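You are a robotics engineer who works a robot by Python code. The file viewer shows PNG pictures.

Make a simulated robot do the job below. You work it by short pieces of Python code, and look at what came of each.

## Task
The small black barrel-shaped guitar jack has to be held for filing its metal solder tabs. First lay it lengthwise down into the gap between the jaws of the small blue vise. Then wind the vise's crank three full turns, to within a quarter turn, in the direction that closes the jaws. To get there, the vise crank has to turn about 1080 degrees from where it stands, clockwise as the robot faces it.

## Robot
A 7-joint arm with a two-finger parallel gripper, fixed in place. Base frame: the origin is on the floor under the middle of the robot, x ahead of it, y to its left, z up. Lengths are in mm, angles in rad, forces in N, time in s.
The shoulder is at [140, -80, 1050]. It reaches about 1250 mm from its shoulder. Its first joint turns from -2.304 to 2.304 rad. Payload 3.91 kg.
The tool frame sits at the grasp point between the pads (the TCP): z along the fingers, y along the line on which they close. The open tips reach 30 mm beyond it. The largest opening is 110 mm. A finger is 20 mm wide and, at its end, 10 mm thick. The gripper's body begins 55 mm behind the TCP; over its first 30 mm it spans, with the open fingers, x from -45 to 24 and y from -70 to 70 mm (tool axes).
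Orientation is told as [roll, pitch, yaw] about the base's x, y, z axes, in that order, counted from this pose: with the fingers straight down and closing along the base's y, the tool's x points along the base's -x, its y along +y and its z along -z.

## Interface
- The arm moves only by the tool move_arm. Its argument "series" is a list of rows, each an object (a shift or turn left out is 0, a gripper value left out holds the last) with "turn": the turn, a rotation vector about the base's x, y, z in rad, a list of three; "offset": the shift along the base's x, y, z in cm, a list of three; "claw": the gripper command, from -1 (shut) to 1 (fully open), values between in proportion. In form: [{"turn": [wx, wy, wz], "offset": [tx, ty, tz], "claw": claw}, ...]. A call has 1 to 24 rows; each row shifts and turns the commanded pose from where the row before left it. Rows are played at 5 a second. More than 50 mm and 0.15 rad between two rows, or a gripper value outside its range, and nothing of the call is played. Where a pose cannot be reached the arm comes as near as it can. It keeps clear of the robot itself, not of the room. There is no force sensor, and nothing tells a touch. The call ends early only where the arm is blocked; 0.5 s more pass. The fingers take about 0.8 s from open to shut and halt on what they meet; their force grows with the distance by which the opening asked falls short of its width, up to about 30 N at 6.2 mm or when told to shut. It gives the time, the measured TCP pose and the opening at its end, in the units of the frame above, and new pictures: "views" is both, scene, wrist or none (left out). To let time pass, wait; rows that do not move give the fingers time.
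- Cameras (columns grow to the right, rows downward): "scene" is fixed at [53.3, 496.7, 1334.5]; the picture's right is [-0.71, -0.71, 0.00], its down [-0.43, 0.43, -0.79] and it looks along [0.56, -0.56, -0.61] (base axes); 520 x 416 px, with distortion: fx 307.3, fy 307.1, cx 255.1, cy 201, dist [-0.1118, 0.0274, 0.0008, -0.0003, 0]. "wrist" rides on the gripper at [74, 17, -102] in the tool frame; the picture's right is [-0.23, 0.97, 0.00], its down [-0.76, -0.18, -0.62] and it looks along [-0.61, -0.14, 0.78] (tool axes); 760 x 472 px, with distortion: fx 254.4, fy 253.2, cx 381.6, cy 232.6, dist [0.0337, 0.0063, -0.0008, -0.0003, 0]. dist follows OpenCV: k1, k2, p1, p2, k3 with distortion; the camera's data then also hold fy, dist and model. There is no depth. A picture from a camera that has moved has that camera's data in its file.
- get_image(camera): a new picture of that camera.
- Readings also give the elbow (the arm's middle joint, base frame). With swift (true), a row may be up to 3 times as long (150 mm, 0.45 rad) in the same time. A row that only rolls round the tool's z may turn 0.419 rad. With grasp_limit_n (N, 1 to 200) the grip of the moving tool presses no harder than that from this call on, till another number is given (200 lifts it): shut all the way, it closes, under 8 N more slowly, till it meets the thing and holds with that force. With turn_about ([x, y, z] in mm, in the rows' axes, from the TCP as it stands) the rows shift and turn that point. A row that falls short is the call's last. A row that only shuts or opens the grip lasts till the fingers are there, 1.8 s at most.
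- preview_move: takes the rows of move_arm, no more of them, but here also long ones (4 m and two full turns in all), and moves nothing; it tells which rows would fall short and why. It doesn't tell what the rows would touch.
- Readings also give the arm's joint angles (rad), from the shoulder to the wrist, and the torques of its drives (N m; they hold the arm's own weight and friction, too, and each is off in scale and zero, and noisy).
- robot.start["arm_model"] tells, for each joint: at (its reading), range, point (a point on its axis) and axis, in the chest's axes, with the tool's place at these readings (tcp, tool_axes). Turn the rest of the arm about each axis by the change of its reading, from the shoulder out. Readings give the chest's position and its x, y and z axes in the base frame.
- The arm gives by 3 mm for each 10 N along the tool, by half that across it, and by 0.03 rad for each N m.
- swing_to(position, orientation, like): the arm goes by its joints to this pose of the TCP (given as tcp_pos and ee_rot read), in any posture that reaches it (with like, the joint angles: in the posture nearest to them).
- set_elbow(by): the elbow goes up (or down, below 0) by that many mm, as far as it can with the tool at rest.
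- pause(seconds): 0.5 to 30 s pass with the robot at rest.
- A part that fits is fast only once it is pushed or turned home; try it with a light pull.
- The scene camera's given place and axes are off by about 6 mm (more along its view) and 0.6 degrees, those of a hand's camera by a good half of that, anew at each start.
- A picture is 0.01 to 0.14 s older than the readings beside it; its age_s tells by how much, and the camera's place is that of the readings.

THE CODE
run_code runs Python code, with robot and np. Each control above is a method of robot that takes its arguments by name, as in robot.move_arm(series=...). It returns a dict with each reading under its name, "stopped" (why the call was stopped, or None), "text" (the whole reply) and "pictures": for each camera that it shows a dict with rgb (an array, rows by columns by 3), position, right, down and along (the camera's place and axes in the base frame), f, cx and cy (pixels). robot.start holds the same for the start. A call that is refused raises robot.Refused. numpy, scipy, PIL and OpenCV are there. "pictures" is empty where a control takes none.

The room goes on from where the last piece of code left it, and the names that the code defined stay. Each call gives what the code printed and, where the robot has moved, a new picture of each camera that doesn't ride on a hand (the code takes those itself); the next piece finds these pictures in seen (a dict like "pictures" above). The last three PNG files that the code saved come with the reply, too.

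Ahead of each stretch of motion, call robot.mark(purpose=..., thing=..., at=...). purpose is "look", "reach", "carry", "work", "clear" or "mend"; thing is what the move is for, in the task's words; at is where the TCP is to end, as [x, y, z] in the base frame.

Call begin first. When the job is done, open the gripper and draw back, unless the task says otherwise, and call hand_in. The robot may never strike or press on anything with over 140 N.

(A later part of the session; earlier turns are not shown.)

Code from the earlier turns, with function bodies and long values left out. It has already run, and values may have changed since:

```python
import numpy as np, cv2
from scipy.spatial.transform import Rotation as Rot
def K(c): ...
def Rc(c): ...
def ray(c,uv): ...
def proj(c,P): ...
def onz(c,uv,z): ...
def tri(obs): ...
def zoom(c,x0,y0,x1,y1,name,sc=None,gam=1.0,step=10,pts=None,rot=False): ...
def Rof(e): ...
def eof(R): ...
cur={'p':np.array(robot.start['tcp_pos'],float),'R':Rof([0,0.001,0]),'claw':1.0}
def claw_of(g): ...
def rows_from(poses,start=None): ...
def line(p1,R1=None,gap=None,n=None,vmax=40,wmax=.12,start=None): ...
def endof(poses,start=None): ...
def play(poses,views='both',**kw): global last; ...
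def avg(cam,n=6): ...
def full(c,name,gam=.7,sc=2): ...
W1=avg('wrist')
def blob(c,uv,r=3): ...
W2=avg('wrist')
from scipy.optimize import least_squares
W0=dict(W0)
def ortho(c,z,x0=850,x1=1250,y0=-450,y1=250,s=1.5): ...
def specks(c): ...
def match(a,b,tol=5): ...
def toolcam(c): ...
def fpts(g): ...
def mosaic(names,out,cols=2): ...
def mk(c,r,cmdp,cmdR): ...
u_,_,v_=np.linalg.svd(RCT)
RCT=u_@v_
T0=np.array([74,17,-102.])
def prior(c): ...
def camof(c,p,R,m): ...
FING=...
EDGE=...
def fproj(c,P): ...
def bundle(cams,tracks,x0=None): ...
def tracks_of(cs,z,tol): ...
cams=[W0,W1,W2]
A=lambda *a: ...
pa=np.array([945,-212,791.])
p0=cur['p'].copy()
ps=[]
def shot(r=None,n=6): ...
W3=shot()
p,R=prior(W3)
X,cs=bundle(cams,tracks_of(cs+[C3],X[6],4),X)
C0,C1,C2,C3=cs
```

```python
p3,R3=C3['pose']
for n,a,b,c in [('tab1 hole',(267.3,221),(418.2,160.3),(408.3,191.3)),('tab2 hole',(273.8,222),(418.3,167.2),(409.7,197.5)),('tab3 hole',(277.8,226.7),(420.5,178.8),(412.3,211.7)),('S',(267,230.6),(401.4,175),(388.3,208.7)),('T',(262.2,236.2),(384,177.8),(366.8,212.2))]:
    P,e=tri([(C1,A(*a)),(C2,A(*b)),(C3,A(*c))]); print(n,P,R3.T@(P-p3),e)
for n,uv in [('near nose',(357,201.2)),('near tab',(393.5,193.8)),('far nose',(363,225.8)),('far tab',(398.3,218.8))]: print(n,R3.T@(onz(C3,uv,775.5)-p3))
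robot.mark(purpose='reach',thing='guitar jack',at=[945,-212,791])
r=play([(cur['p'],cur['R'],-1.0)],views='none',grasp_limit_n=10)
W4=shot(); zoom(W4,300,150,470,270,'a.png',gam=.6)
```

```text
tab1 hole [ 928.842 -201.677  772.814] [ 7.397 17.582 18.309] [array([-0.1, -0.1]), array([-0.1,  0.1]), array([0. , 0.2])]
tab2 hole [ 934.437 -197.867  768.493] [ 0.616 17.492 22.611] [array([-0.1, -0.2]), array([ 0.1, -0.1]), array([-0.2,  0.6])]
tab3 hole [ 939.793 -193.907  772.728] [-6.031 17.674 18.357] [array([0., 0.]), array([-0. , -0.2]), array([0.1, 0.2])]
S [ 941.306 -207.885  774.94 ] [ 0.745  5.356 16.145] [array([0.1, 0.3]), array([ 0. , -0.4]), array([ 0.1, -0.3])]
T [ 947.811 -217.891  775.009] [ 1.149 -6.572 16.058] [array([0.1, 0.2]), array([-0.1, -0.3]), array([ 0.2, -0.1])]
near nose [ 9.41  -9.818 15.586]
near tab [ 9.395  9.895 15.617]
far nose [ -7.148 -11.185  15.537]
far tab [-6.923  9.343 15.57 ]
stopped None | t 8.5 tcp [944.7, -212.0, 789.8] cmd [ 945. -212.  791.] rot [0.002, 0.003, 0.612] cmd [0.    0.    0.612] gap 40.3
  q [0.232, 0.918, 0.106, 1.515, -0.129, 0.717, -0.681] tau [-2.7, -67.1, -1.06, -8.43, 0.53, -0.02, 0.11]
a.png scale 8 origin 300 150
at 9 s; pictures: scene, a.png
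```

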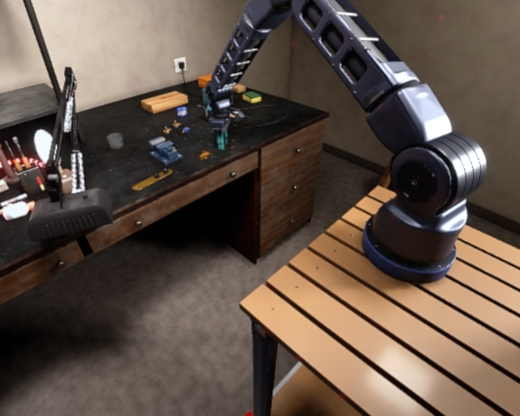

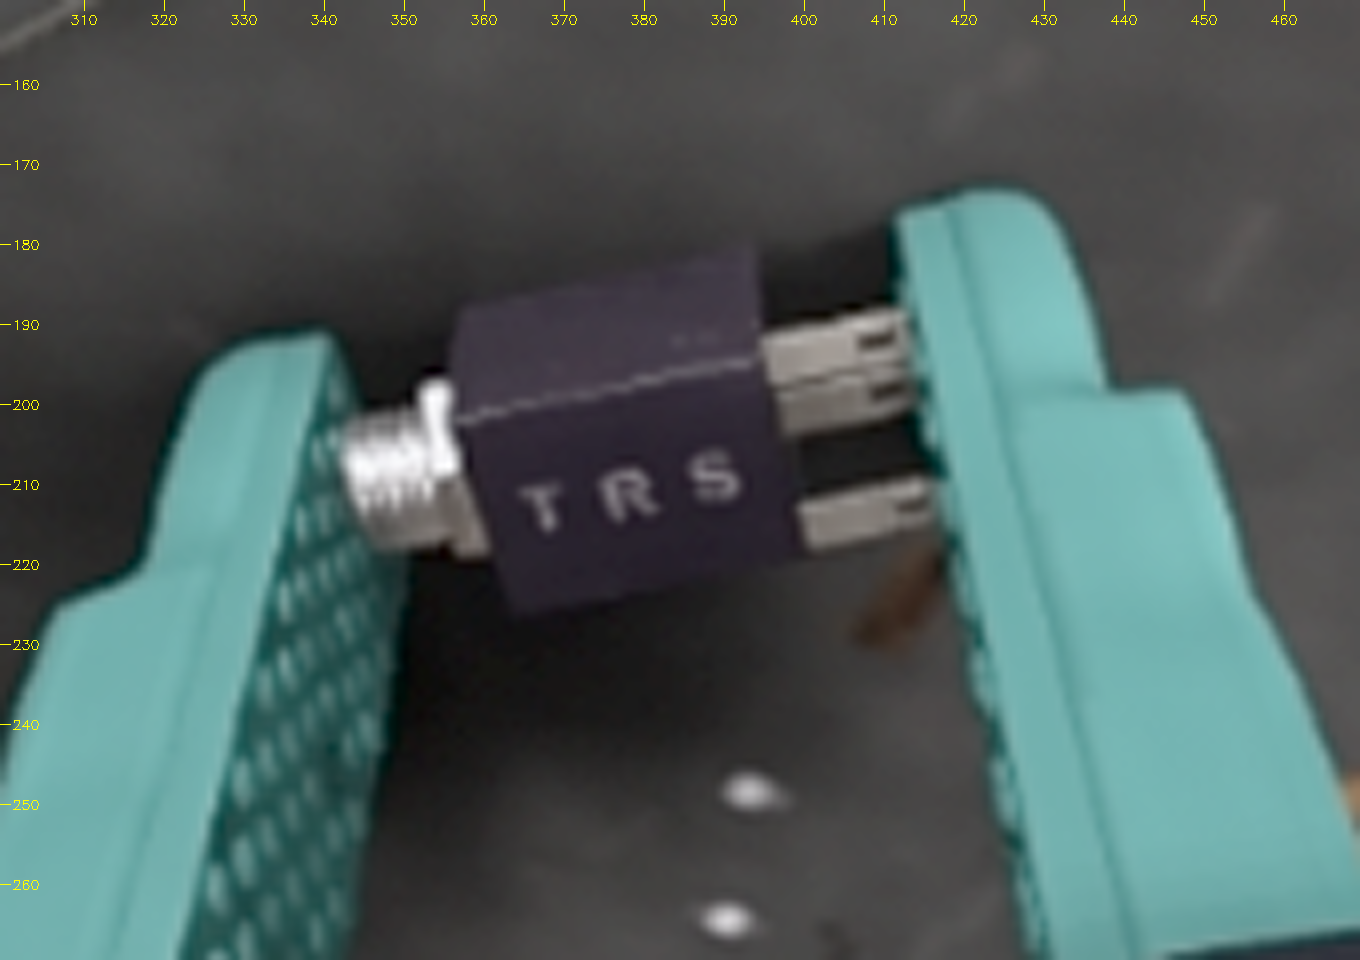

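```python
def bez(ctrl,Ra,Rb,n,claws=None,rs=(0,1)):
    from math import comb
    ctrl=np.array(ctrl,float); d=len(ctrl)-1; tt=np.linspace(0,1,400)
    P=sum(comb(d,k)*((1-tt)**(d-k)*tt**k)[:,None]*ctrl[k] for k in range(d+1))
    L=np.r_[0,np.cumsum(np.linalg.norm(np.diff(P,axis=0),axis=1))]; L/=L[-1]
    t=np.arange(1,n+1)/n; s=0.4*t+0.6*(0.5-0.5*np.cos(np.pi*t)); rv=Rot.from_matrix(Rb@Ra.T).as_rotvec(); out=[]
    for a in s:
        b=np.clip((a-rs[0])/(rs[1]-rs[0]),0,1)
        out.append((np.array([np.interp(a,L,P[:,j]) for j in range(3)]),Rot.from_rotvec(rv*b).as_matrix()@Ra,None if claws is None else claws[0]+(claws[1]-claws[0])*b))
    return out
robot.mark(purpose='carry',thing='guitar jack',at=[1065,0,828])
r=play(bez([cur['p'],[945,-212,880],[1000,-140,890],[1050,-62,885]],cur['R'],Rof([0,0,.1]),9,rs=(.08,1)),views='none')
W5=shot(); full(W5,'w.png')
p,R=prior(W5); C5=camof(W5,p,R,X[:6]); u,v=proj(C5,[1045,-3,805])[0].astype(int); zoom(W5,u-85,v-95,u+85,v+75,'a.png',gam=.7)
```

```text
stopped None | t 10.9 tcp [1050.4, -61.0, 883.7] cmd [1050.  -62.  885.] rot [0.004, -0.002, 0.101] cmd [0.  0.  0.1] gap 40.3
  q [-0.021, 0.956, -0.002, 1.196, 0.007, 0.99, -0.086] tau [-1.38, -72.97, -2.76, -10.91, 0.47, 0.07, 0.13]
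a.png scale 6 origin 375 51
at 11 s; pictures: scene, w.png, a.png
```

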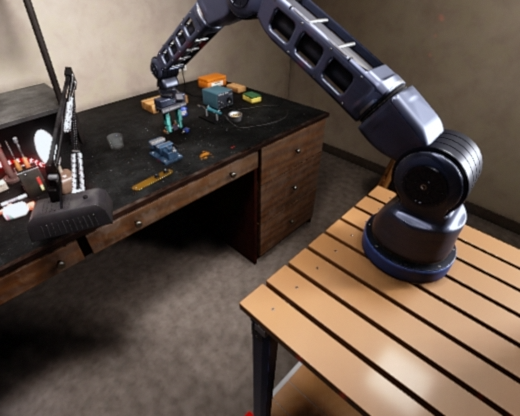

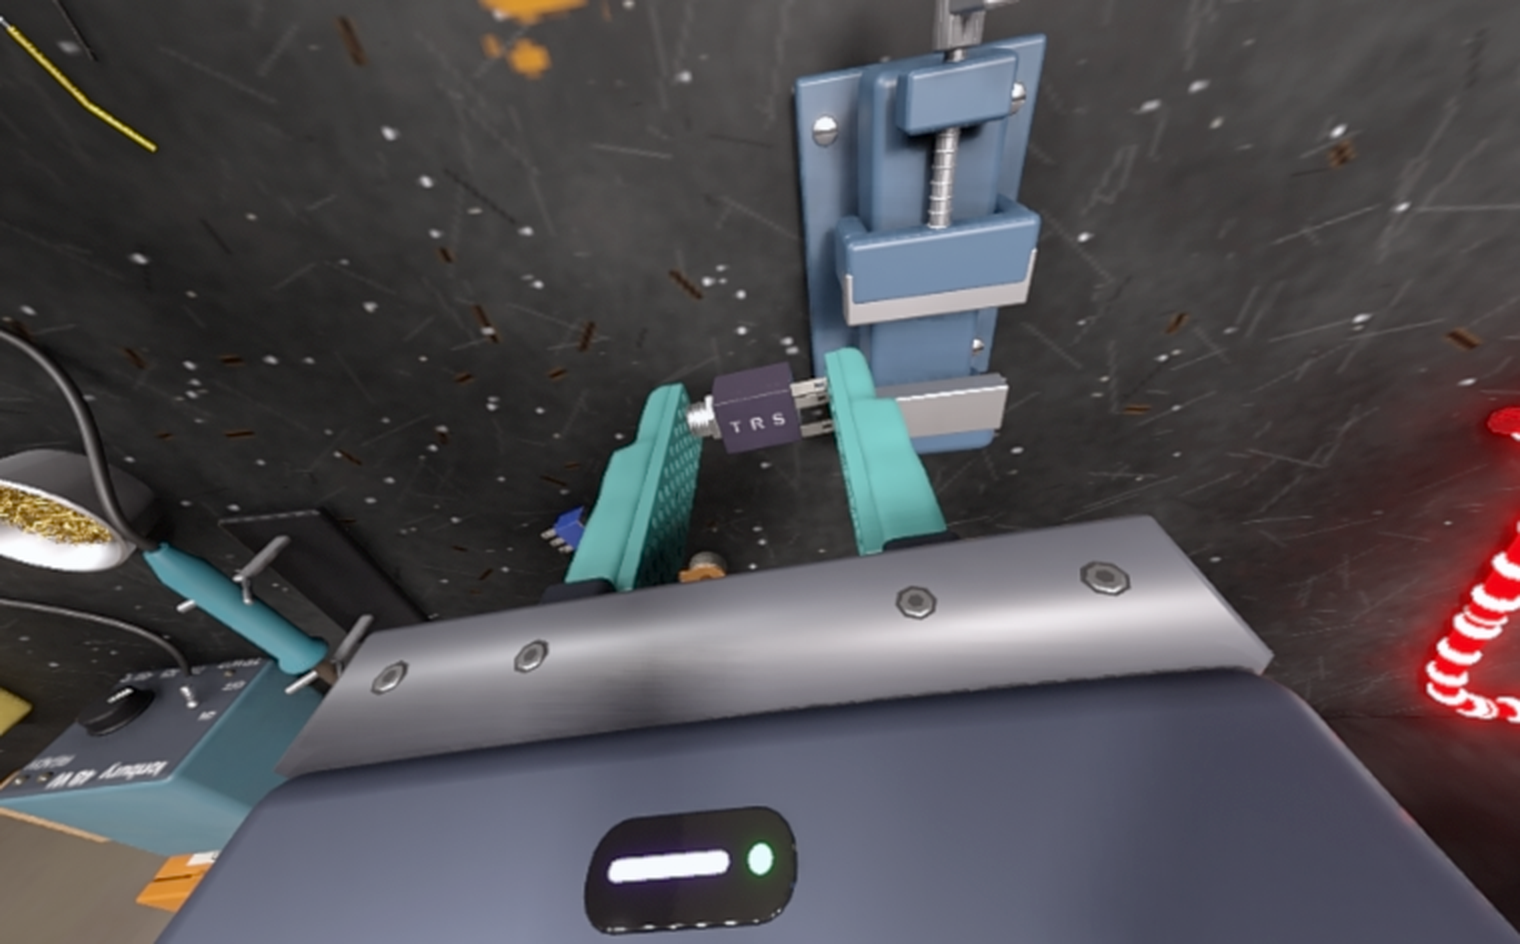

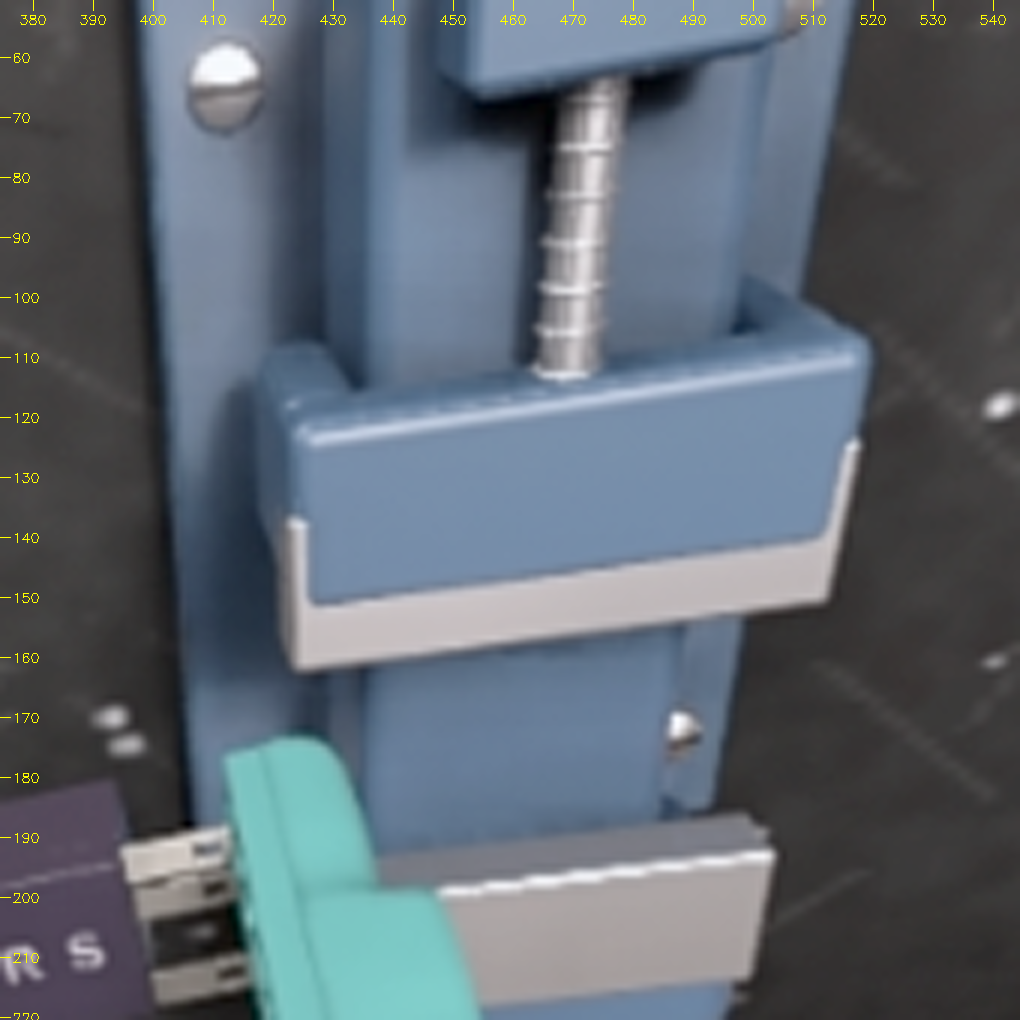

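```python
cams.append(W5)
X,cs=bundle(cams,tracks_of(cs+[C5],X[6],4),X)
X,cs=bundle(cams,tracks_of(cs,X[6],2.5),X); C0,C1,C2,C3,C5=cs
print(C5['pose'][0],eof(C5['pose'][1]))
print('screw F-',tri([(C0,A(321,259)),(C1,A(418,235.7)),(C5,A(412.2,64.8))]))
print('screw B+',tri([(C0,A(359,281)),(C5,A(488,172.5))]))
print('jaw front -y',tri([(C0,A(323.7,281.7)),(C1,A(427,275.2)),(C5,A(426,123.3))]))
print('jaw front +y',tri([(C0,A(348.8,277.8)),(C1,A(476.5,267.8)),(C5,A(517,110.2))]))
print('silver far -y',tri([(C0,A(326.7,289.7)),(C5,A(424,162.2))]))
print('silver far +y',tri([(C0,A(352.7,285.6)),(C5,A(512.5,150.6))]))
for z in (811,813,815):
  print(z)
  for n,uv in [('mov face -y',(424,162.2)),('mov face +y',(512.5,150.6)),('fix top a',(448,199.2)),('fix top +y',(503.3,192.9)),('fix back +y',(499.7,213.5))]: print('  ',n,onz(C5,uv,z))
zoom(W5,430,170,520,235,'a.png',gam=.7,step=5)
zoom(W5,430,0,540,80,'b.png',gam=.7,step=5)
```

```text
mount [ 2.433  1.853  1.981 -0.001 -0.006 -0.   ] z,hw,tz,go [758.89   9.7   29.68   0.09] sd [0.469 0.233 1.144 0.001 0.001 0.002 1.251 0.114 0.935 0.255] n 329 med 0.08 fing rms 0.52
mount [ 2.442  1.872  2.003 -0.001 -0.007 -0.   ] z,hw,tz,go [758.89   9.7   29.68   0.09] sd [0.469 0.232 1.144 0.001 0.001 0.002 1.251 0.114 0.935 0.255] n 300 med 0.06 fing rms 0.52
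[1049.5    -61.393  884.302] [ 0.004 -0.     0.101]
screw F- (array([995.525, -31.27 , 769.692]), [array([0.4, 0.4]), array([-0.4, -0.3]), array([-0.6, -0.9])])
screw B+ (array([1084.22 ,   31.431,  772.806]), [array([0.2, 0.2]), array([-0.4, -0.6])])
jaw front -y (array([1022.908,  -28.351,  813.217]), [array([0. , 0.2]), array([ 0.5, -0.3]), array([-1.1, -0.1])])
jaw front +y (array([1023.625,   28.494,  812.693]), [array([-0. ,  0.1]), array([-0.3, -0.3]), array([0.7, 0.2])])
silver far -y (array([1047.6  ,  -30.057,  815.559]), [array([0.2, 0.1]), array([-0.5, -0.5])])
silver far +y (array([1048.566,   29.785,  814.252]), [array([-0., -0.]), array([0., 0.])])
811
   mov face -y [1050.043  -29.183  811.   ]
   mov face +y [1050.019   31.308  811.   ]
   fix top a [1083.496  -11.076  811.   ]
   fix top +y [1083.551   30.954  811.   ]
   fix back +y [1103.153   31.389  811.   ]
813
   mov face -y [1049.138  -29.431  813.   ]
   mov face +y [1049.114   30.362  813.   ]
   fix top a [1082.205  -11.533  813.   ]
   fix top +y [1082.259   30.012  813.   ]
   fix back +y [1101.636   30.442  813.   ]
815
   mov face -y [1048.233  -29.679  815.   ]
   mov face +y [1048.21    29.416  815.   ]
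   fix top a [1080.914  -11.989  815.   ]
   fix top +y [1080.967   29.07   815.   ]
   fix back +y [1100.118   29.495  815.   ]
a.png scale 15 origin 430 170
b.png scale 12 origin 430 0
at 11 s; pictures: a.png, b.png
```

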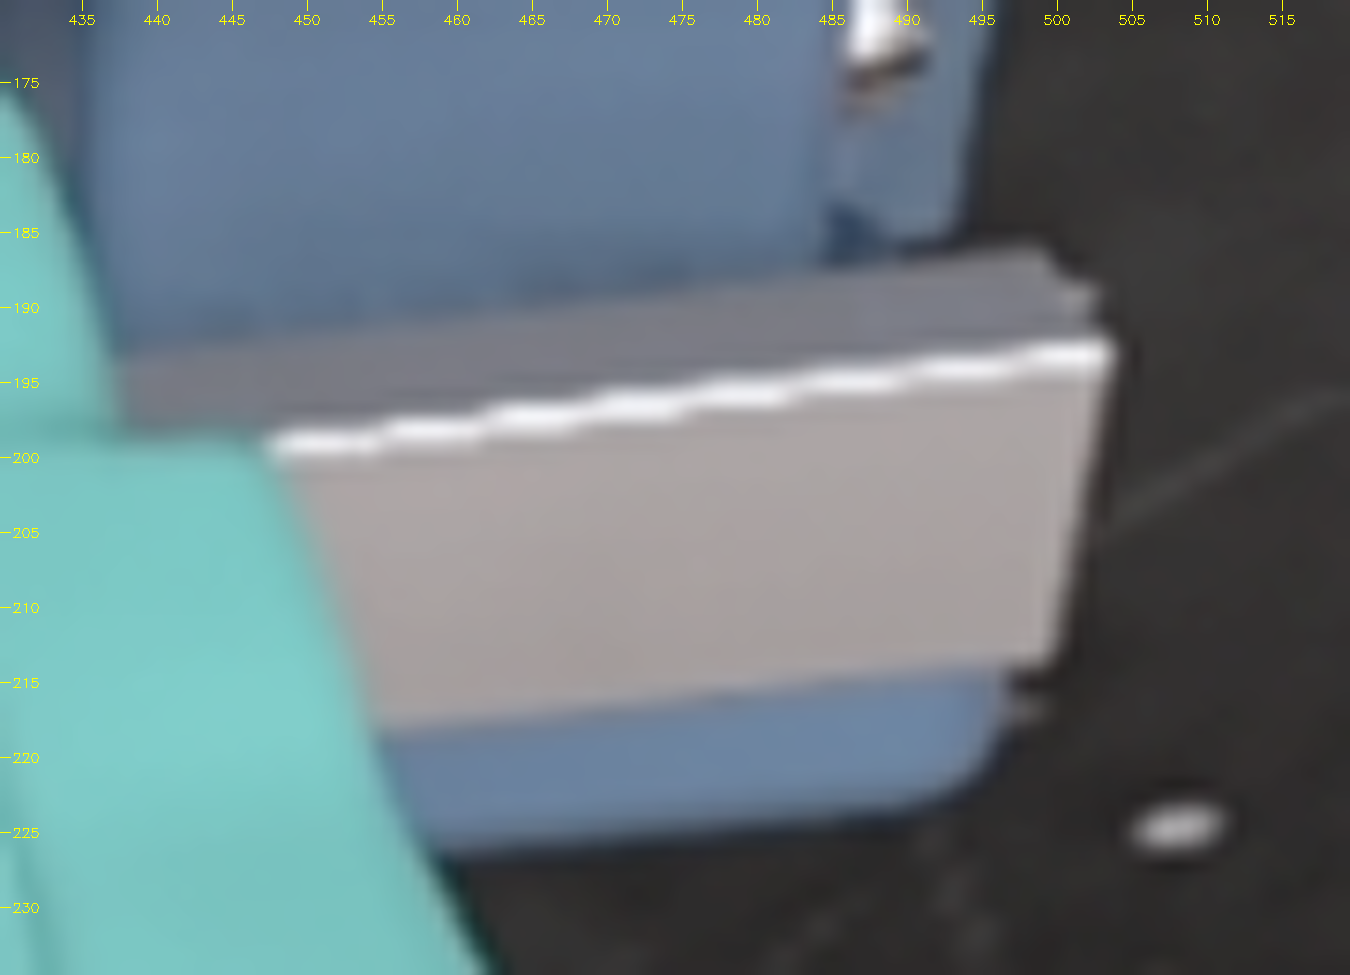

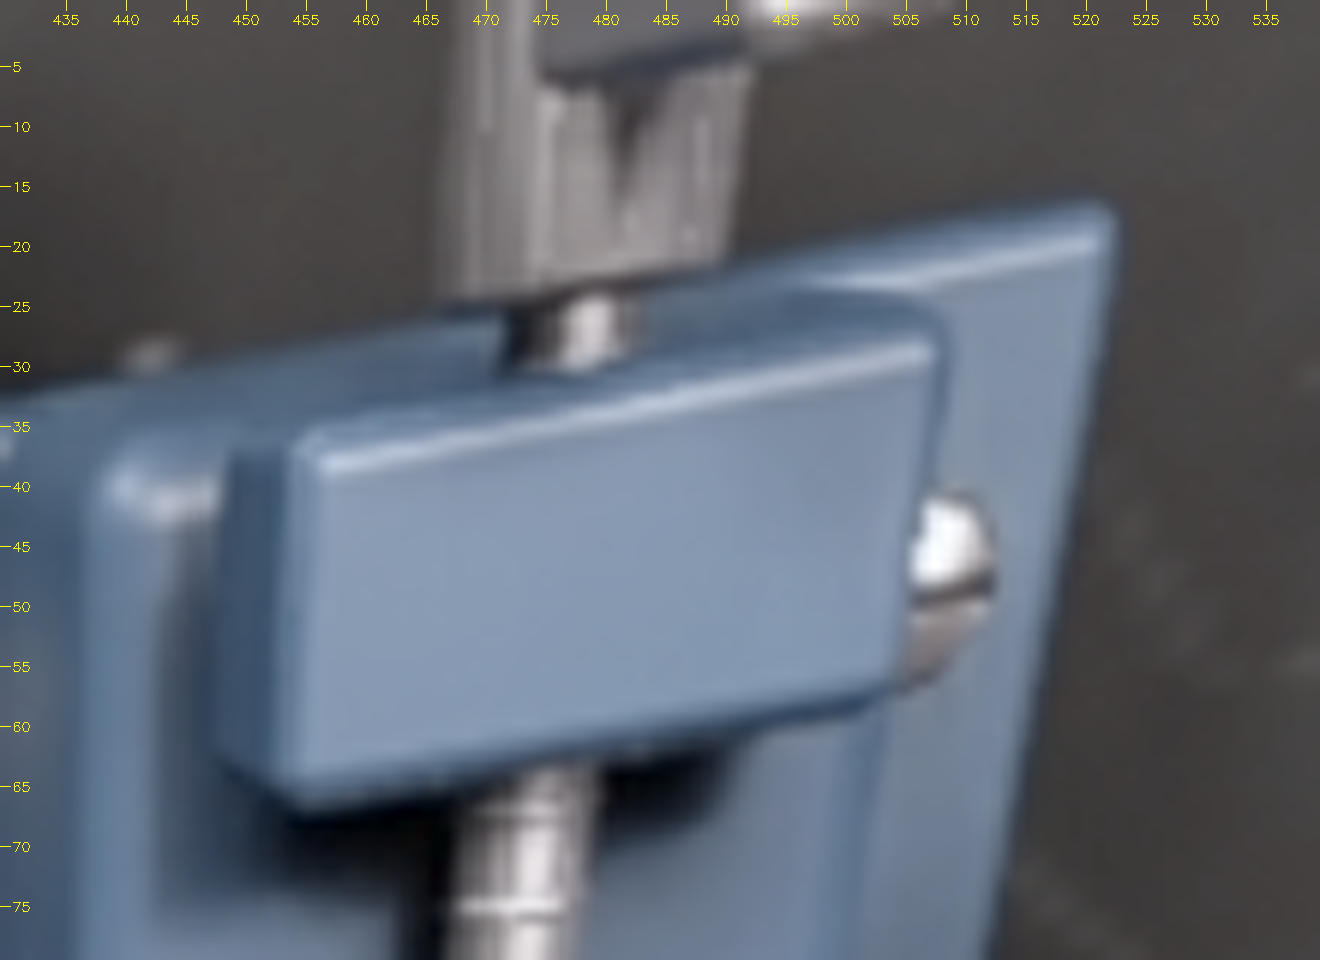

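```python
def onx(c,uv,x):
    o,d=ray(c,uv); return o+d*(x-o[0])/d[0]
def ony(c,uv,y):
    o,d=ray(c,uv); return o+d*(y-o[1])/d[1]
for uv in [(440,192.8),(470,189.4),(498.5,186.2)]: print('face bottom',onx(C5,uv,1081.6))
print('body front top -y',tri([(C1,A(431.5,243)),(C5,A(440,40))]))
print('body front top +y',tri([(C0,A(338.5,262.3)),(C1,A(462.7,238.2))]))
print('nut top -y',tri([(C1,A(438,251.3)),(C5,A(456.5,38))]))
print('nut top +y',tri([(C0,A(335.5,268)),(C1,A(461.5,247.8)),(C5,A(506.5,28.8))]))
for uv in [(473.3,67),(472.2,75),(471,83),(470.3,90.8),(469.6,98.5),(469,105.7),(468.3,112.8)]: print('thread',onz(C5,uv,811))
for uv in [(436,170),(436,190),(485,170),(484.5,182),(437,60),(437,100),(498,70),(495,100)]: print('slide edge',uv,onz(C5,uv,801.5))
```

```text
face bottom [1081.6    -15.913  803.083]
face bottom [1081.6      7.798  803.252]
face bottom [1081.6     29.696  803.509]
body front top -y (array([983.145, -17.611, 801.679]), [array([-0.1, -0. ]), array([0.2, 0. ])])
body front top +y (array([984.457,  17.253, 800.845]), [array([0. , 0.1]), array([-0.1, -0.3])])
nut top -y (array([982.458, -12.569, 817.46 ]), [array([0.3, 0. ]), array([-0.6, -0. ])])
nut top +y (array([983.129,  12.6  , 816.936]), [array([-0.4, -0. ]), array([ 0.5, -0.3]), array([0.1, 1.3])])
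thread [997.179  -0.454 811.   ]
thread [1000.978   -0.65   811.   ]
thread [1004.911   -0.916  811.   ]
thread [1008.932   -0.911  811.   ]
thread [1013.049   -0.914  811.   ]
thread [1017.044   -0.887  811.   ]
thread [1021.113   -0.93   811.   ]
slide edge (436, 170) [1061.906  -19.007  801.5  ]
slide edge (436, 190) [1079.495  -18.871  801.5  ]
slide edge (485, 170) [1067.041   18.145  801.5  ]
slide edge (484.5, 182) [1077.452   19.081  801.5  ]
slide edge (437, 60) [992.117 -19.215 801.5  ]
slide edge (437, 100) [1013.288  -18.864  801.5  ]
slide edge (498, 70) [1002.247   17.084  801.5  ]
slide edge (495, 100) [1018.524   17.996  801.5  ]
at 11 s; pictures: none, as the robot has not moved
```

```python
robot.mark(purpose='carry',thing='guitar jack',at=[1067,0,835])
Rv=Rof([0,0,0])
ps=bez([cur['p'],[1064,-10,885],[1067,0,880],[1067,0,858]],cur['R'],Rv,5,rs=(0,.8))
ps+=[(A(1067,0,z),Rv,None) for z in (850,843,839,837)]
r=play(ps,views='none')
W6=shot(); cams.append(W6)
p,R=prior(W6); C6=camof(W6,p,R,X[:6])
X,cs=bundle(cams,tracks_of(cs+[C6],X[6],3),X); C0,C1,C2,C3,C5,C6=cs
print(C6['pose'][0],eof(C6['pose'][1]))
full(W6,'w.png'); zoom(W6,280,120,480,280,'a.png',gam=.7)
```

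```text
stopped None | t 13.2 tcp [1066.2, -1.1, 836.8] cmd [1067.    0.  837.] rot [-0.003, -0.004, 0.0] cmd [0. 0. 0.] gap 40.3
  q [-0.101, 1.044, -0.028, 1.121, 0.024, 0.972, 0.073] tau [-2.4, -76.39, -4.3, -11.03, 0.61, -0.07, 0.22]
mount [ 2.447  1.906  1.982 -0.001 -0.006  0.   ] z,hw,tz,go [758.93   9.7   29.68   0.1 ] sd [0.462 0.219 1.14  0.001 0.001 0.002 1.222 0.113 0.934 0.253] n 454 med 0.06 fing rms 0.52
[1066.355    0.132  836.44 ] [-0.003 -0.004 -0.001]
a.png scale 6 origin 280 120
at 13 s; pictures: scene, w.png, a.png
```

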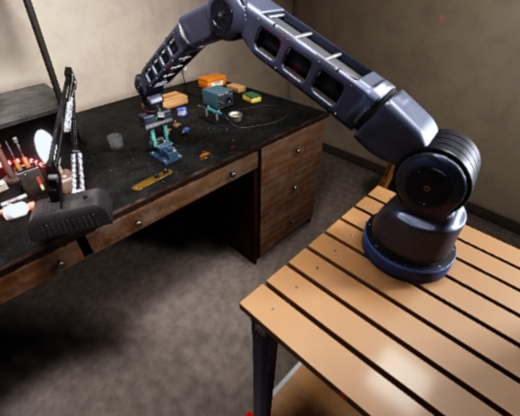

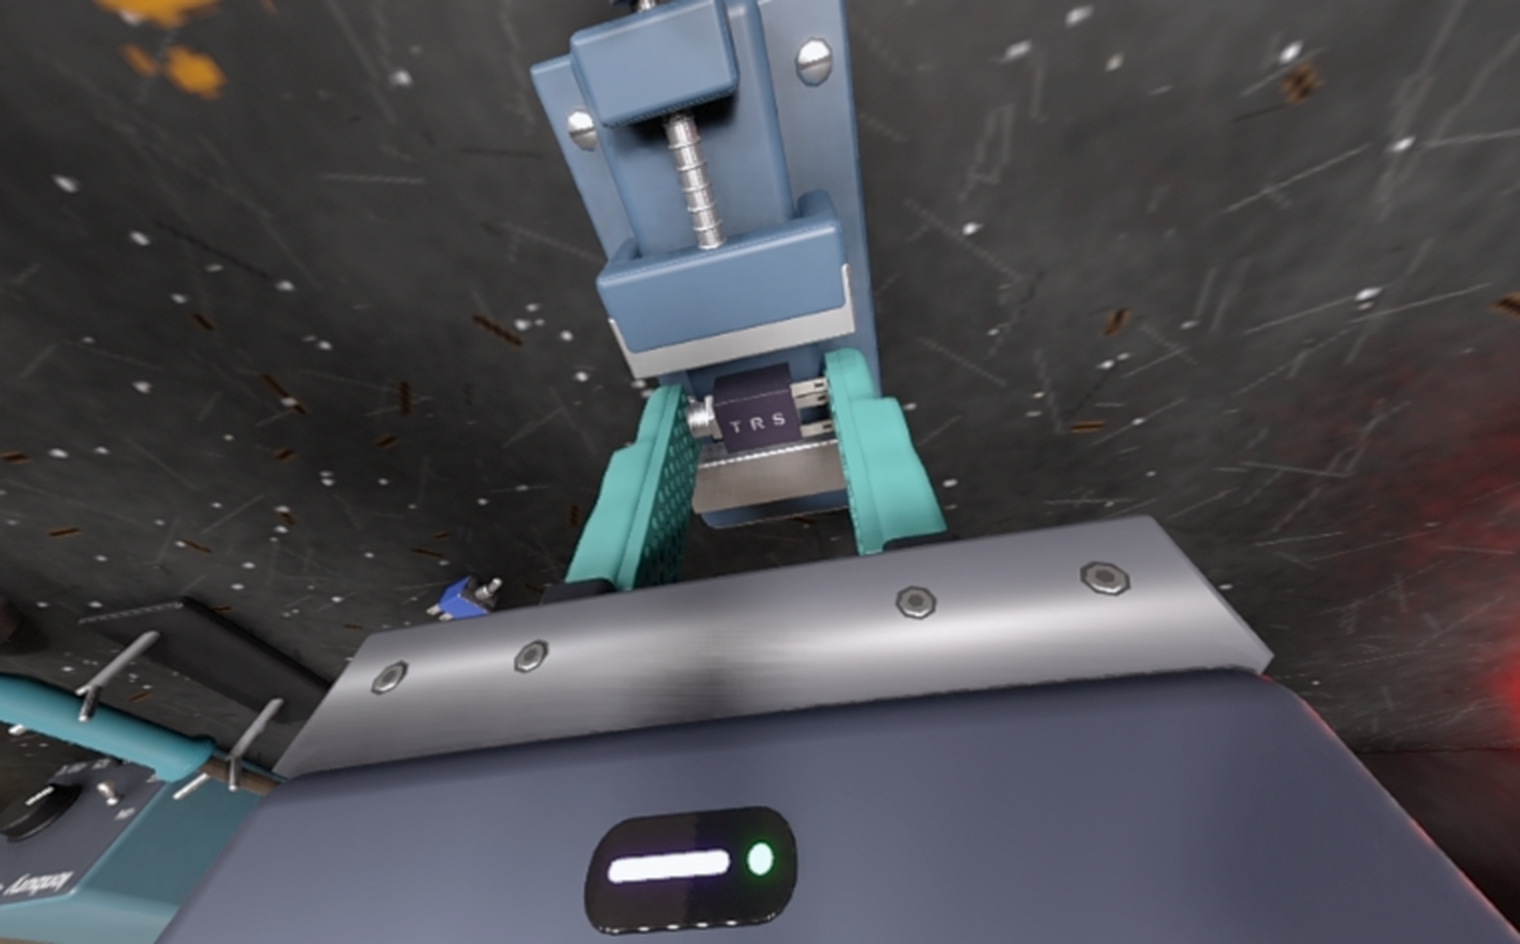

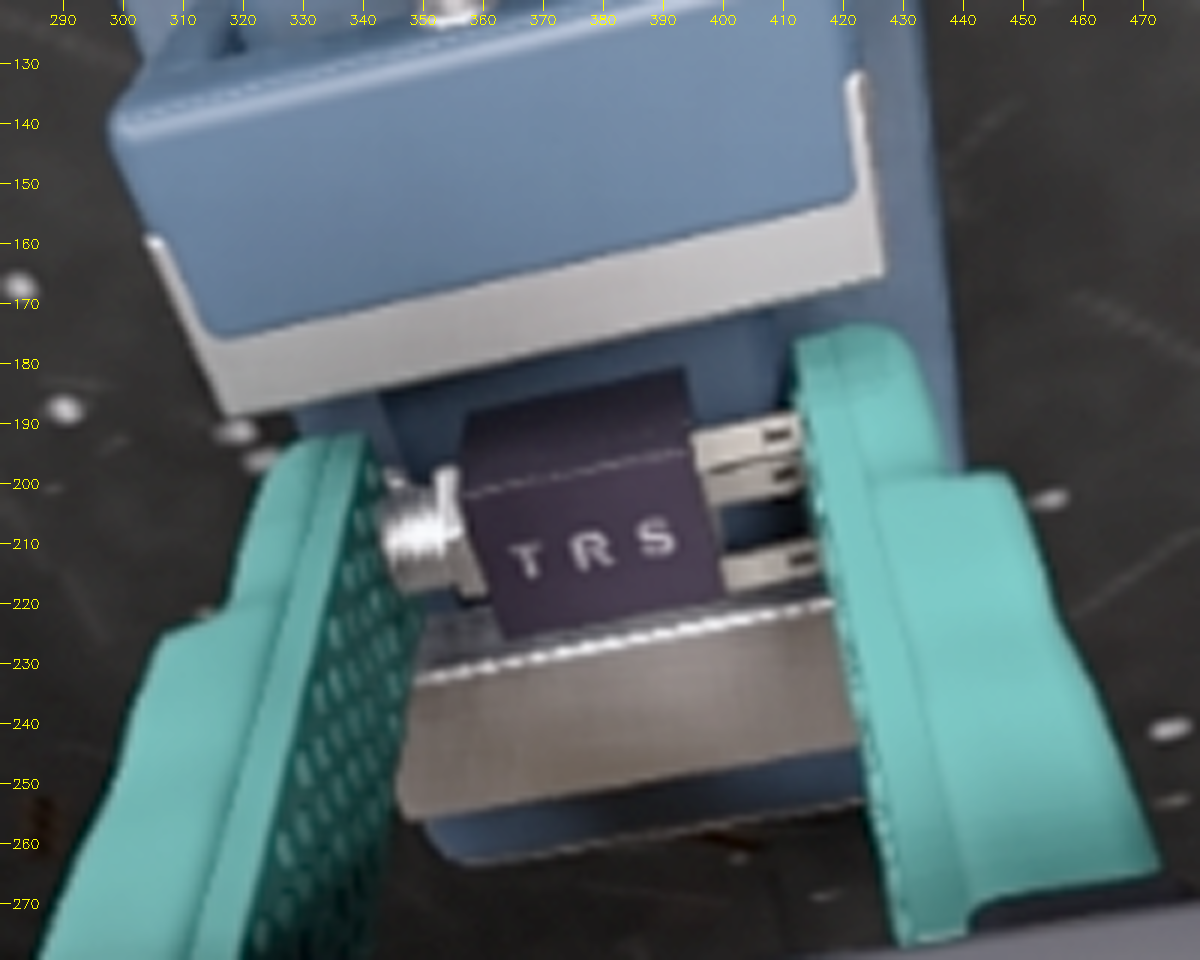

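```python
print('mov -y',tri([(C5,A(424,162.2)),(C6,A(317,188.8))]))
print('mov +y',tri([(C5,A(512.5,150.6)),(C6,A(426.8,165.3))]))
for z in (813,814,815): print('fix edge',onz(C6,(350,232.6),z),onz(C6,(417,220.2),z),onz(C5,(470,196.7),z))
for uv in [(352,222.5),(359,221),(405,217.5)]: print('face bottom',onx(C6,uv,1081.6))
zoom(W6,280,0,440,140,'a.png',gam=.7)
zoom(W6,335,185,430,245,'b.png',gam=.6,step=5)
```

```text
mov -y (array([1048.05 ,  -29.7  ,  815.357]), [array([-0. , -0.2]), array([0.1, 0.3])])
mov +y (array([1047.814,   29.057,  815.834]), [array([-0. , -0.2]), array([0.1, 0.2])])
fix edge [1082.711  -22.595  813.   ] [1082.673   19.466  813.   ] [1082.35     5.297  813.   ]
fix edge [1081.953  -22.254  814.   ] [1081.916   19.465  814.   ] [1081.705    4.97   814.   ]
fix edge [1081.196  -21.913  815.   ] [1081.159   19.465  815.   ] [1081.06     4.644  815.   ]
face bottom [1081.6    -21.769  804.16 ]
face bottom [1081.6    -17.069  803.967]
face bottom [1081.6     12.617  809.495]
a.png scale 7 origin 280 0
b.png scale 14 origin 335 185
at 13 s; pictures: a.png, b.png
```

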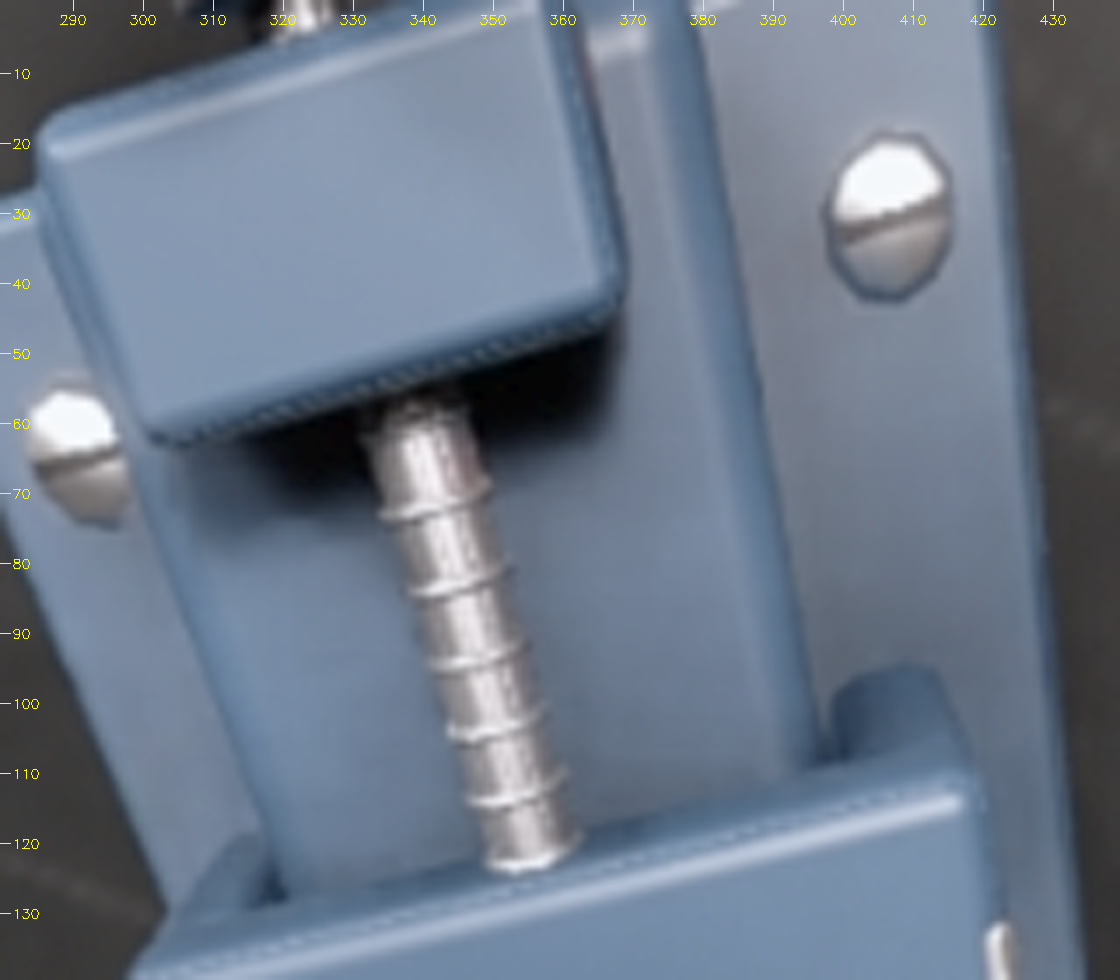

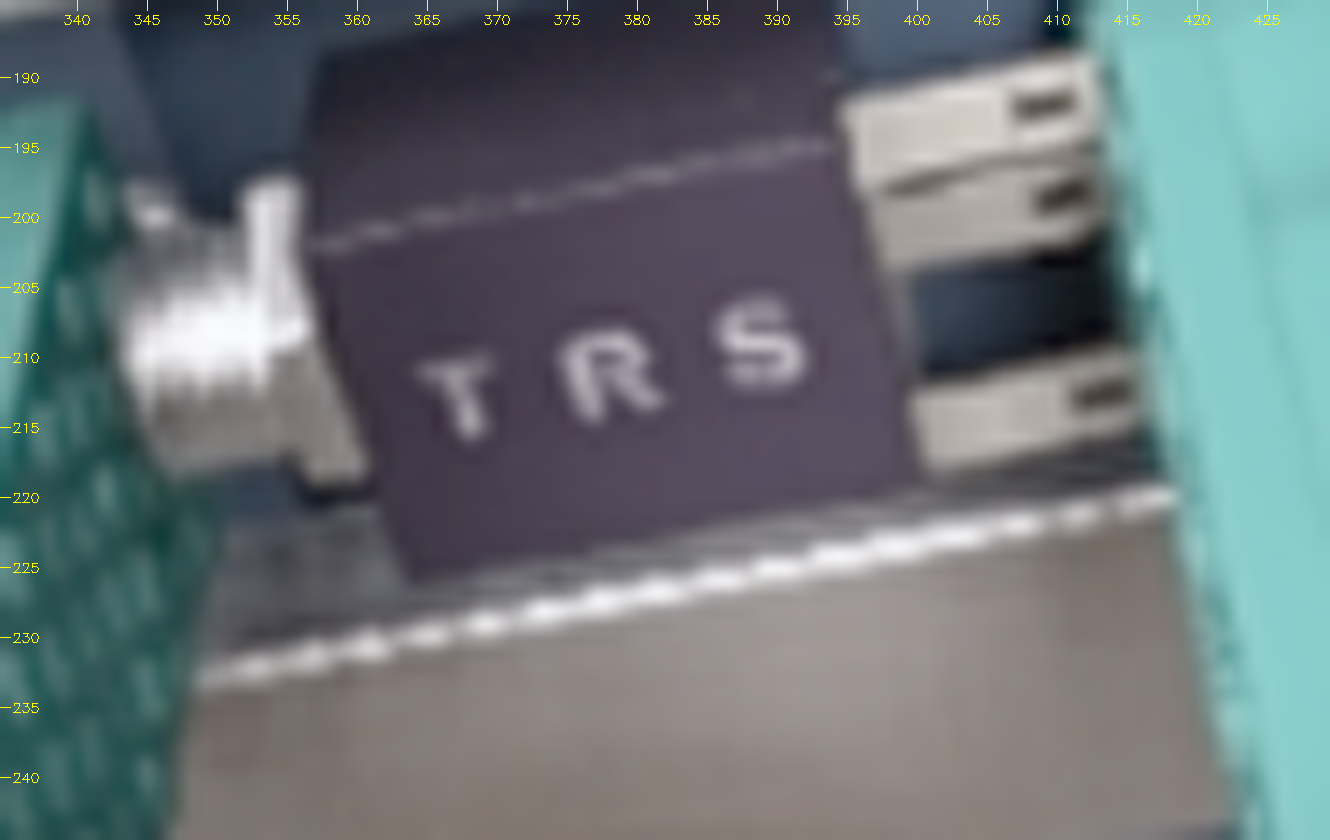

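```python
robot.mark(purpose='carry',thing='guitar jack',at=[1068,0,835])
r=play([(A(1067.6,0,836),Rv,None),(A(1068,0,835.3),Rv,None)],views='none')
W7=shot(n=3); zoom(W7,335,175,430,245,'a1.png',gam=.6,step=5,sc=7)
robot.mark(purpose='clear',thing='guitar jack',at=[1068,0,835])
r=play([(cur['p'],Rv,claw_of(52))],views='none')
W8=shot(n=3); zoom(W8,335,175,430,245,'a2.png',gam=.6,step=5,sc=7)
mosaic(['a1.png','a2.png'],'a.png')
```

```text
stopped None | t 13.9 tcp [1067.9, 0.3, 835.3] cmd [1068.     0.   835.3] rot [-0.003, -0.004, 0.0] cmd [0. 0. 0.] gap 40.3
  q [-0.101, 1.047, -0.028, 1.115, 0.024, 0.974, 0.073] tau [-2.97, -74.4, -3.84, -10.49, 0.59, 0.03, 0.11]
a1.png scale 7 origin 335 175
stopped None | t 14.4 tcp [1068.2, 0.0, 834.1] cmd [1068.     0.   835.3] rot [0.006, 0.003, -0.001] cmd [0. 0. 0.] gap 52.3
  q [-0.096, 1.052, -0.023, 1.108, 0.028, 0.983, 0.07] tau [-1.39, -75.89, -3.09, -11.42, 0.67, -0.04, 0.11]
a2.png scale 7 origin 335 175
at 14 s; pictures: scene, a.png
```

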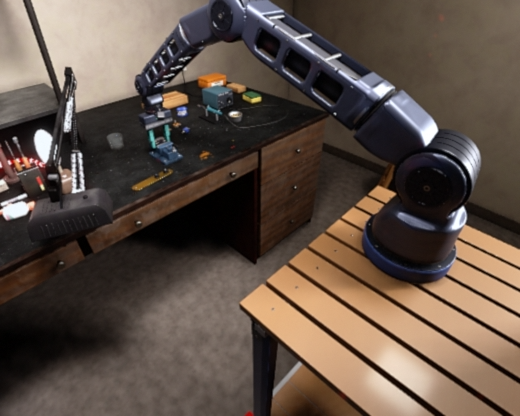

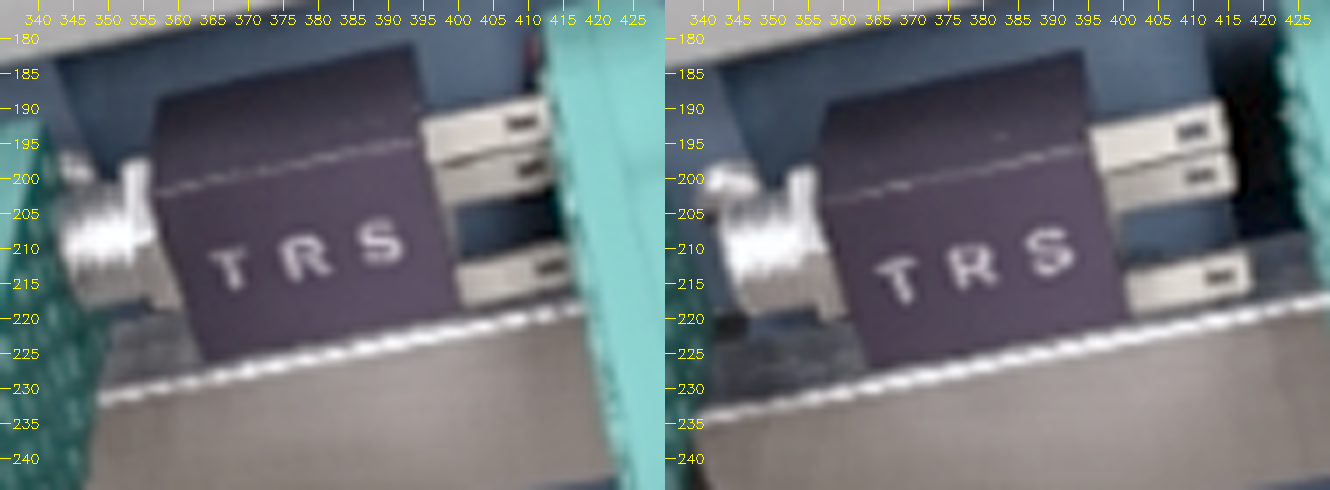

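```python
robot.mark(purpose='clear',thing='guitar jack',at=[1066,0,872])
r=None
ps=[(A(1068,0,843),Rv,None),(A(1067.5,0,858),Rv,None),(A(1062,0,875),Rv,None)]
ps+=[(A(1042,0,888),Rv,claw_of(50)),(A(1010,0,894),Rv,claw_of(47)),(A(980,0,895),Rv,claw_of(44)),(A(959,0,893),Rv,claw_of(41)),(A(950,0,890),Rv,claw_of(40))]
robot.mark(purpose='reach',thing='vise crank',at=[950,0,862])
r=play(ps,views='none')
W9=shot(); cams.append(W9)
p,R=prior(W9); C9=camof(W9,p,R,X[:6])
X,cs=bundle(cams,tracks_of(cs+[C9],X[6],3),X); C0,C1,C2,C3,C5,C6,C9=cs
print(C9['pose'][0],eof(C9['pose'][1]))
full(W9,'w.png'); zoom(W9,320,160,450,300,'a.png',gam=.7)
```

```text
stopped None | t 16.7 tcp [947.8, 0.8, 887.0] cmd [950.   0. 890.] rot [-0.001, -0.003, 0.0] cmd [0. 0. 0.] gap 40.7
  q [-0.119, 0.789, -0.026, 1.527, 0.023, 0.824, 0.084] tau [-1.94, -64.15, -3.76, -10.1, 0.69, 0.08, 0.06]
mount [ 2.447  1.951  1.945 -0.001 -0.006  0.   ] z,hw,tz,go [758.96   9.7   29.68   0.11] sd [0.458 0.214 1.138 0.001 0.001 0.002 1.208 0.113 0.934 0.251] n 806 med 0.07 fing rms 0.52
[948.779   0.675 888.529] [-0.002 -0.001  0.   ]
a.png scale 7 origin 320 160
at 17 s; pictures: scene, w.png, a.png
```

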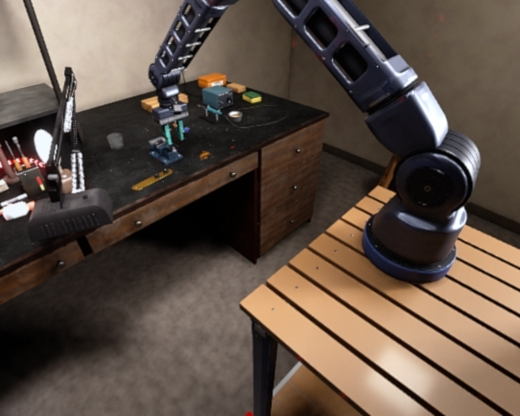

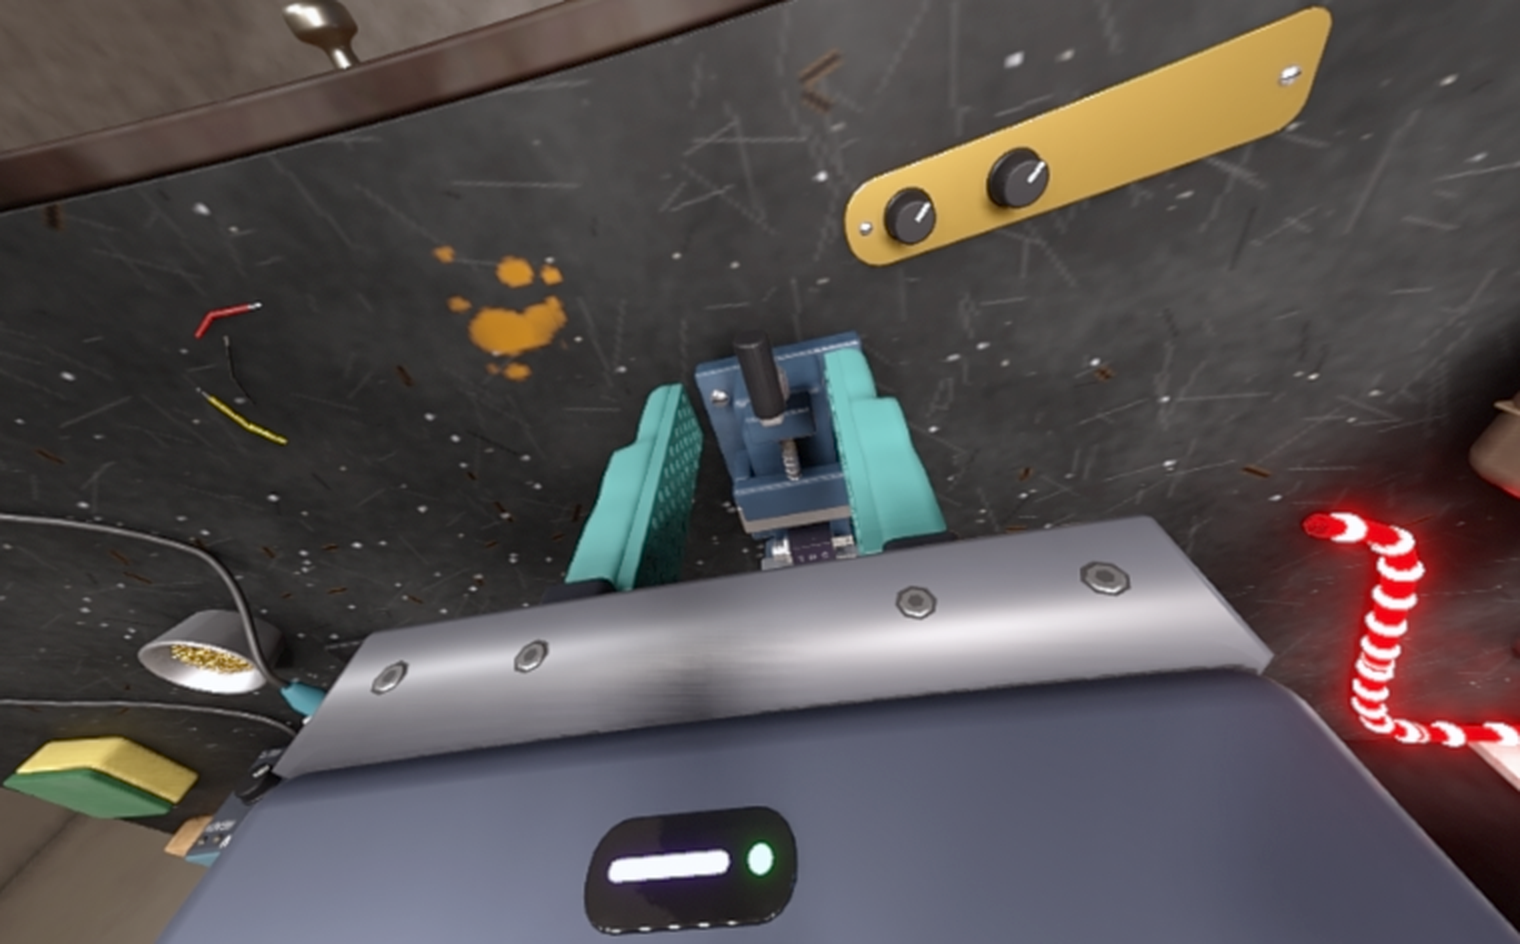

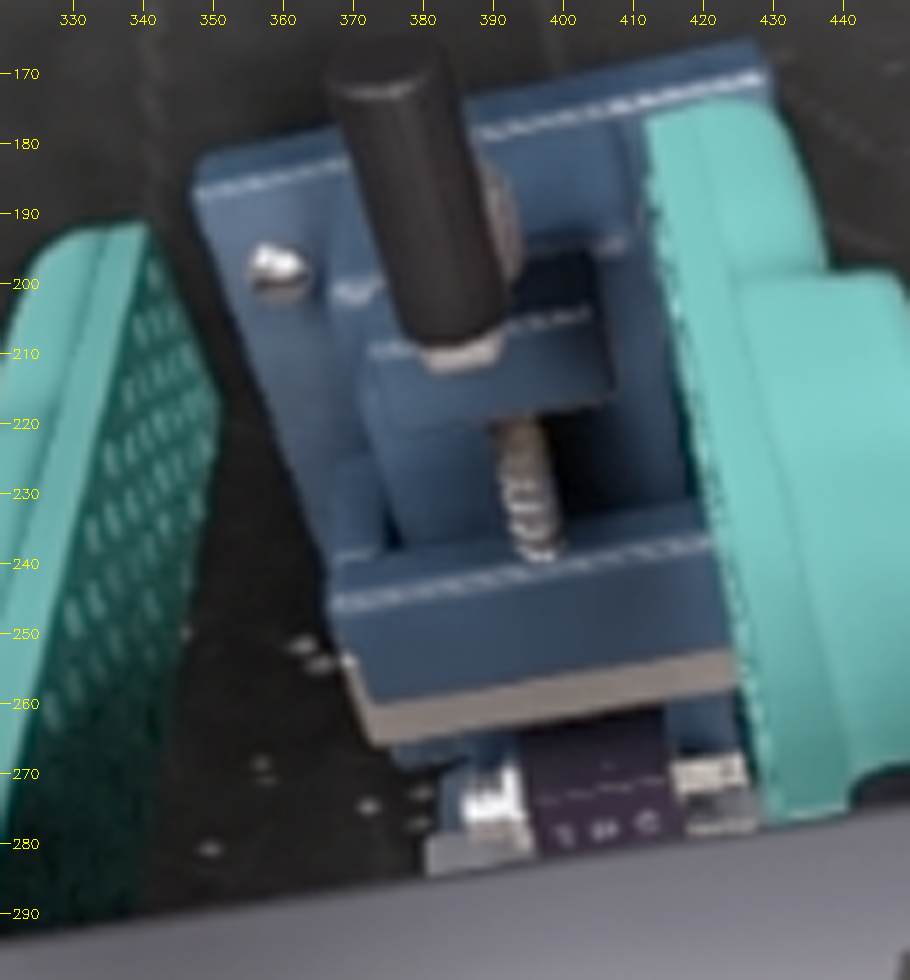

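```python
def cylfit(obs,x0):
    def f(x):
        e=[]
        for c,uv in obs:
            o,d=ray(c,uv); n=np.array([d[2],-d[1]]); n/=np.linalg.norm(n); e.append(abs(n@(x[:2]-o[1:]))-x[2])
        return np.array(e)
    s=least_squares(f,x0); return s.x,s.fun.round(2)
print('handle',cylfit([(C9,(366.7,172)),(C9,(376.5,204)),(C9,(383,169)),(C9,(391.8,203)),(C1,(445.6,233)),(C1,(447.3,250)),(C1,(457.8,232)),(C1,(459,250)),(C2,(647.3,339)),(C2,(690,319.7)),(C2,(665,355)),(C2,(714,336.3))],[0,839,5]))
print('screw',cylfit([(C6,(333.3,66)),(C6,(348.3,119)),(C6,(347.8,64)),(C6,(361,117)),(C5,(467.5,70)),(C5,(464,108)),(C5,(478,69)),(C5,(474.3,108)),(C9,(390,223)),(C9,(392.5,235)),(C9,(397.5,222)),(C9,(399.3,234)),(C1,(447,262)),(C1,(453.6,262))],[0,808,3]))
print('hub',cylfit([(C5,(466,22)),(C5,(467.5,3)),(C5,(489.7,20)),(C5,(492,6)),(C9,(394,195)),(C1,(442,238))],[0,808,6]))
print('handle end',tri([(C1,A(451.6,230.5)),(C2,A(702.5,328.5)),(C9,A(374.7,168.3))]))
for n,uv in [('end',(702.5,328.5)),('root',(656,347.5)),('cap',(630,311)),('cap front',(633.5,312)),('cap front2',(629,307)),('arm',(640,331))]: print(n,ony(C2,uv,0))
print('root top',onz(C9,(384.7,208.7),845),'arm back',onz(C9,(385.7,212.7),844))
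full(W3,'w.png'); zoom(W9,355,160,410,215,'a.png',gam=.5,step=5)
```

```text
handle (array([ -0.299, 836.967,   5.434]), array([ 0.06, -0.24, -0.4 , -0.11, -0.09, -0.13,  0.01,  0.15,  0.04,  0.39,  0.23,  0.1 ]))
screw (array([ -0.284, 810.072,   3.125]), array([-0.36,  0.  ,  0.06, -0.33, -0.19,  0.07, -0.41, -0.21, -0.16,  0.45,  0.46, -0.51,  0.2 ,  0.93]))
hub (array([ -0.227, 810.214,   5.858]), array([-0.07, -0.09, -0.16,  0.1 ,  0.05,  0.16]))
handle end (array([939.587,  -0.236, 837.173]), [array([-0.,  0.]), array([ 0.4, -0.4]), array([0.1, 0.5])])
end [939.951   0.    837.205]
root [967.874   0.    837.33 ]
cap [963.972   0.    810.27 ]
cap front [962.618   0.    811.969]
cap front2 [962.516   0.    807.521]
arm [968.358   0.    824.755]
root top [965.536   0.26  845.   ] arm back [969.557   0.069 844.   ]
a.png scale 20 origin 355 160
at 17 s; pictures: w.png, a.png
```

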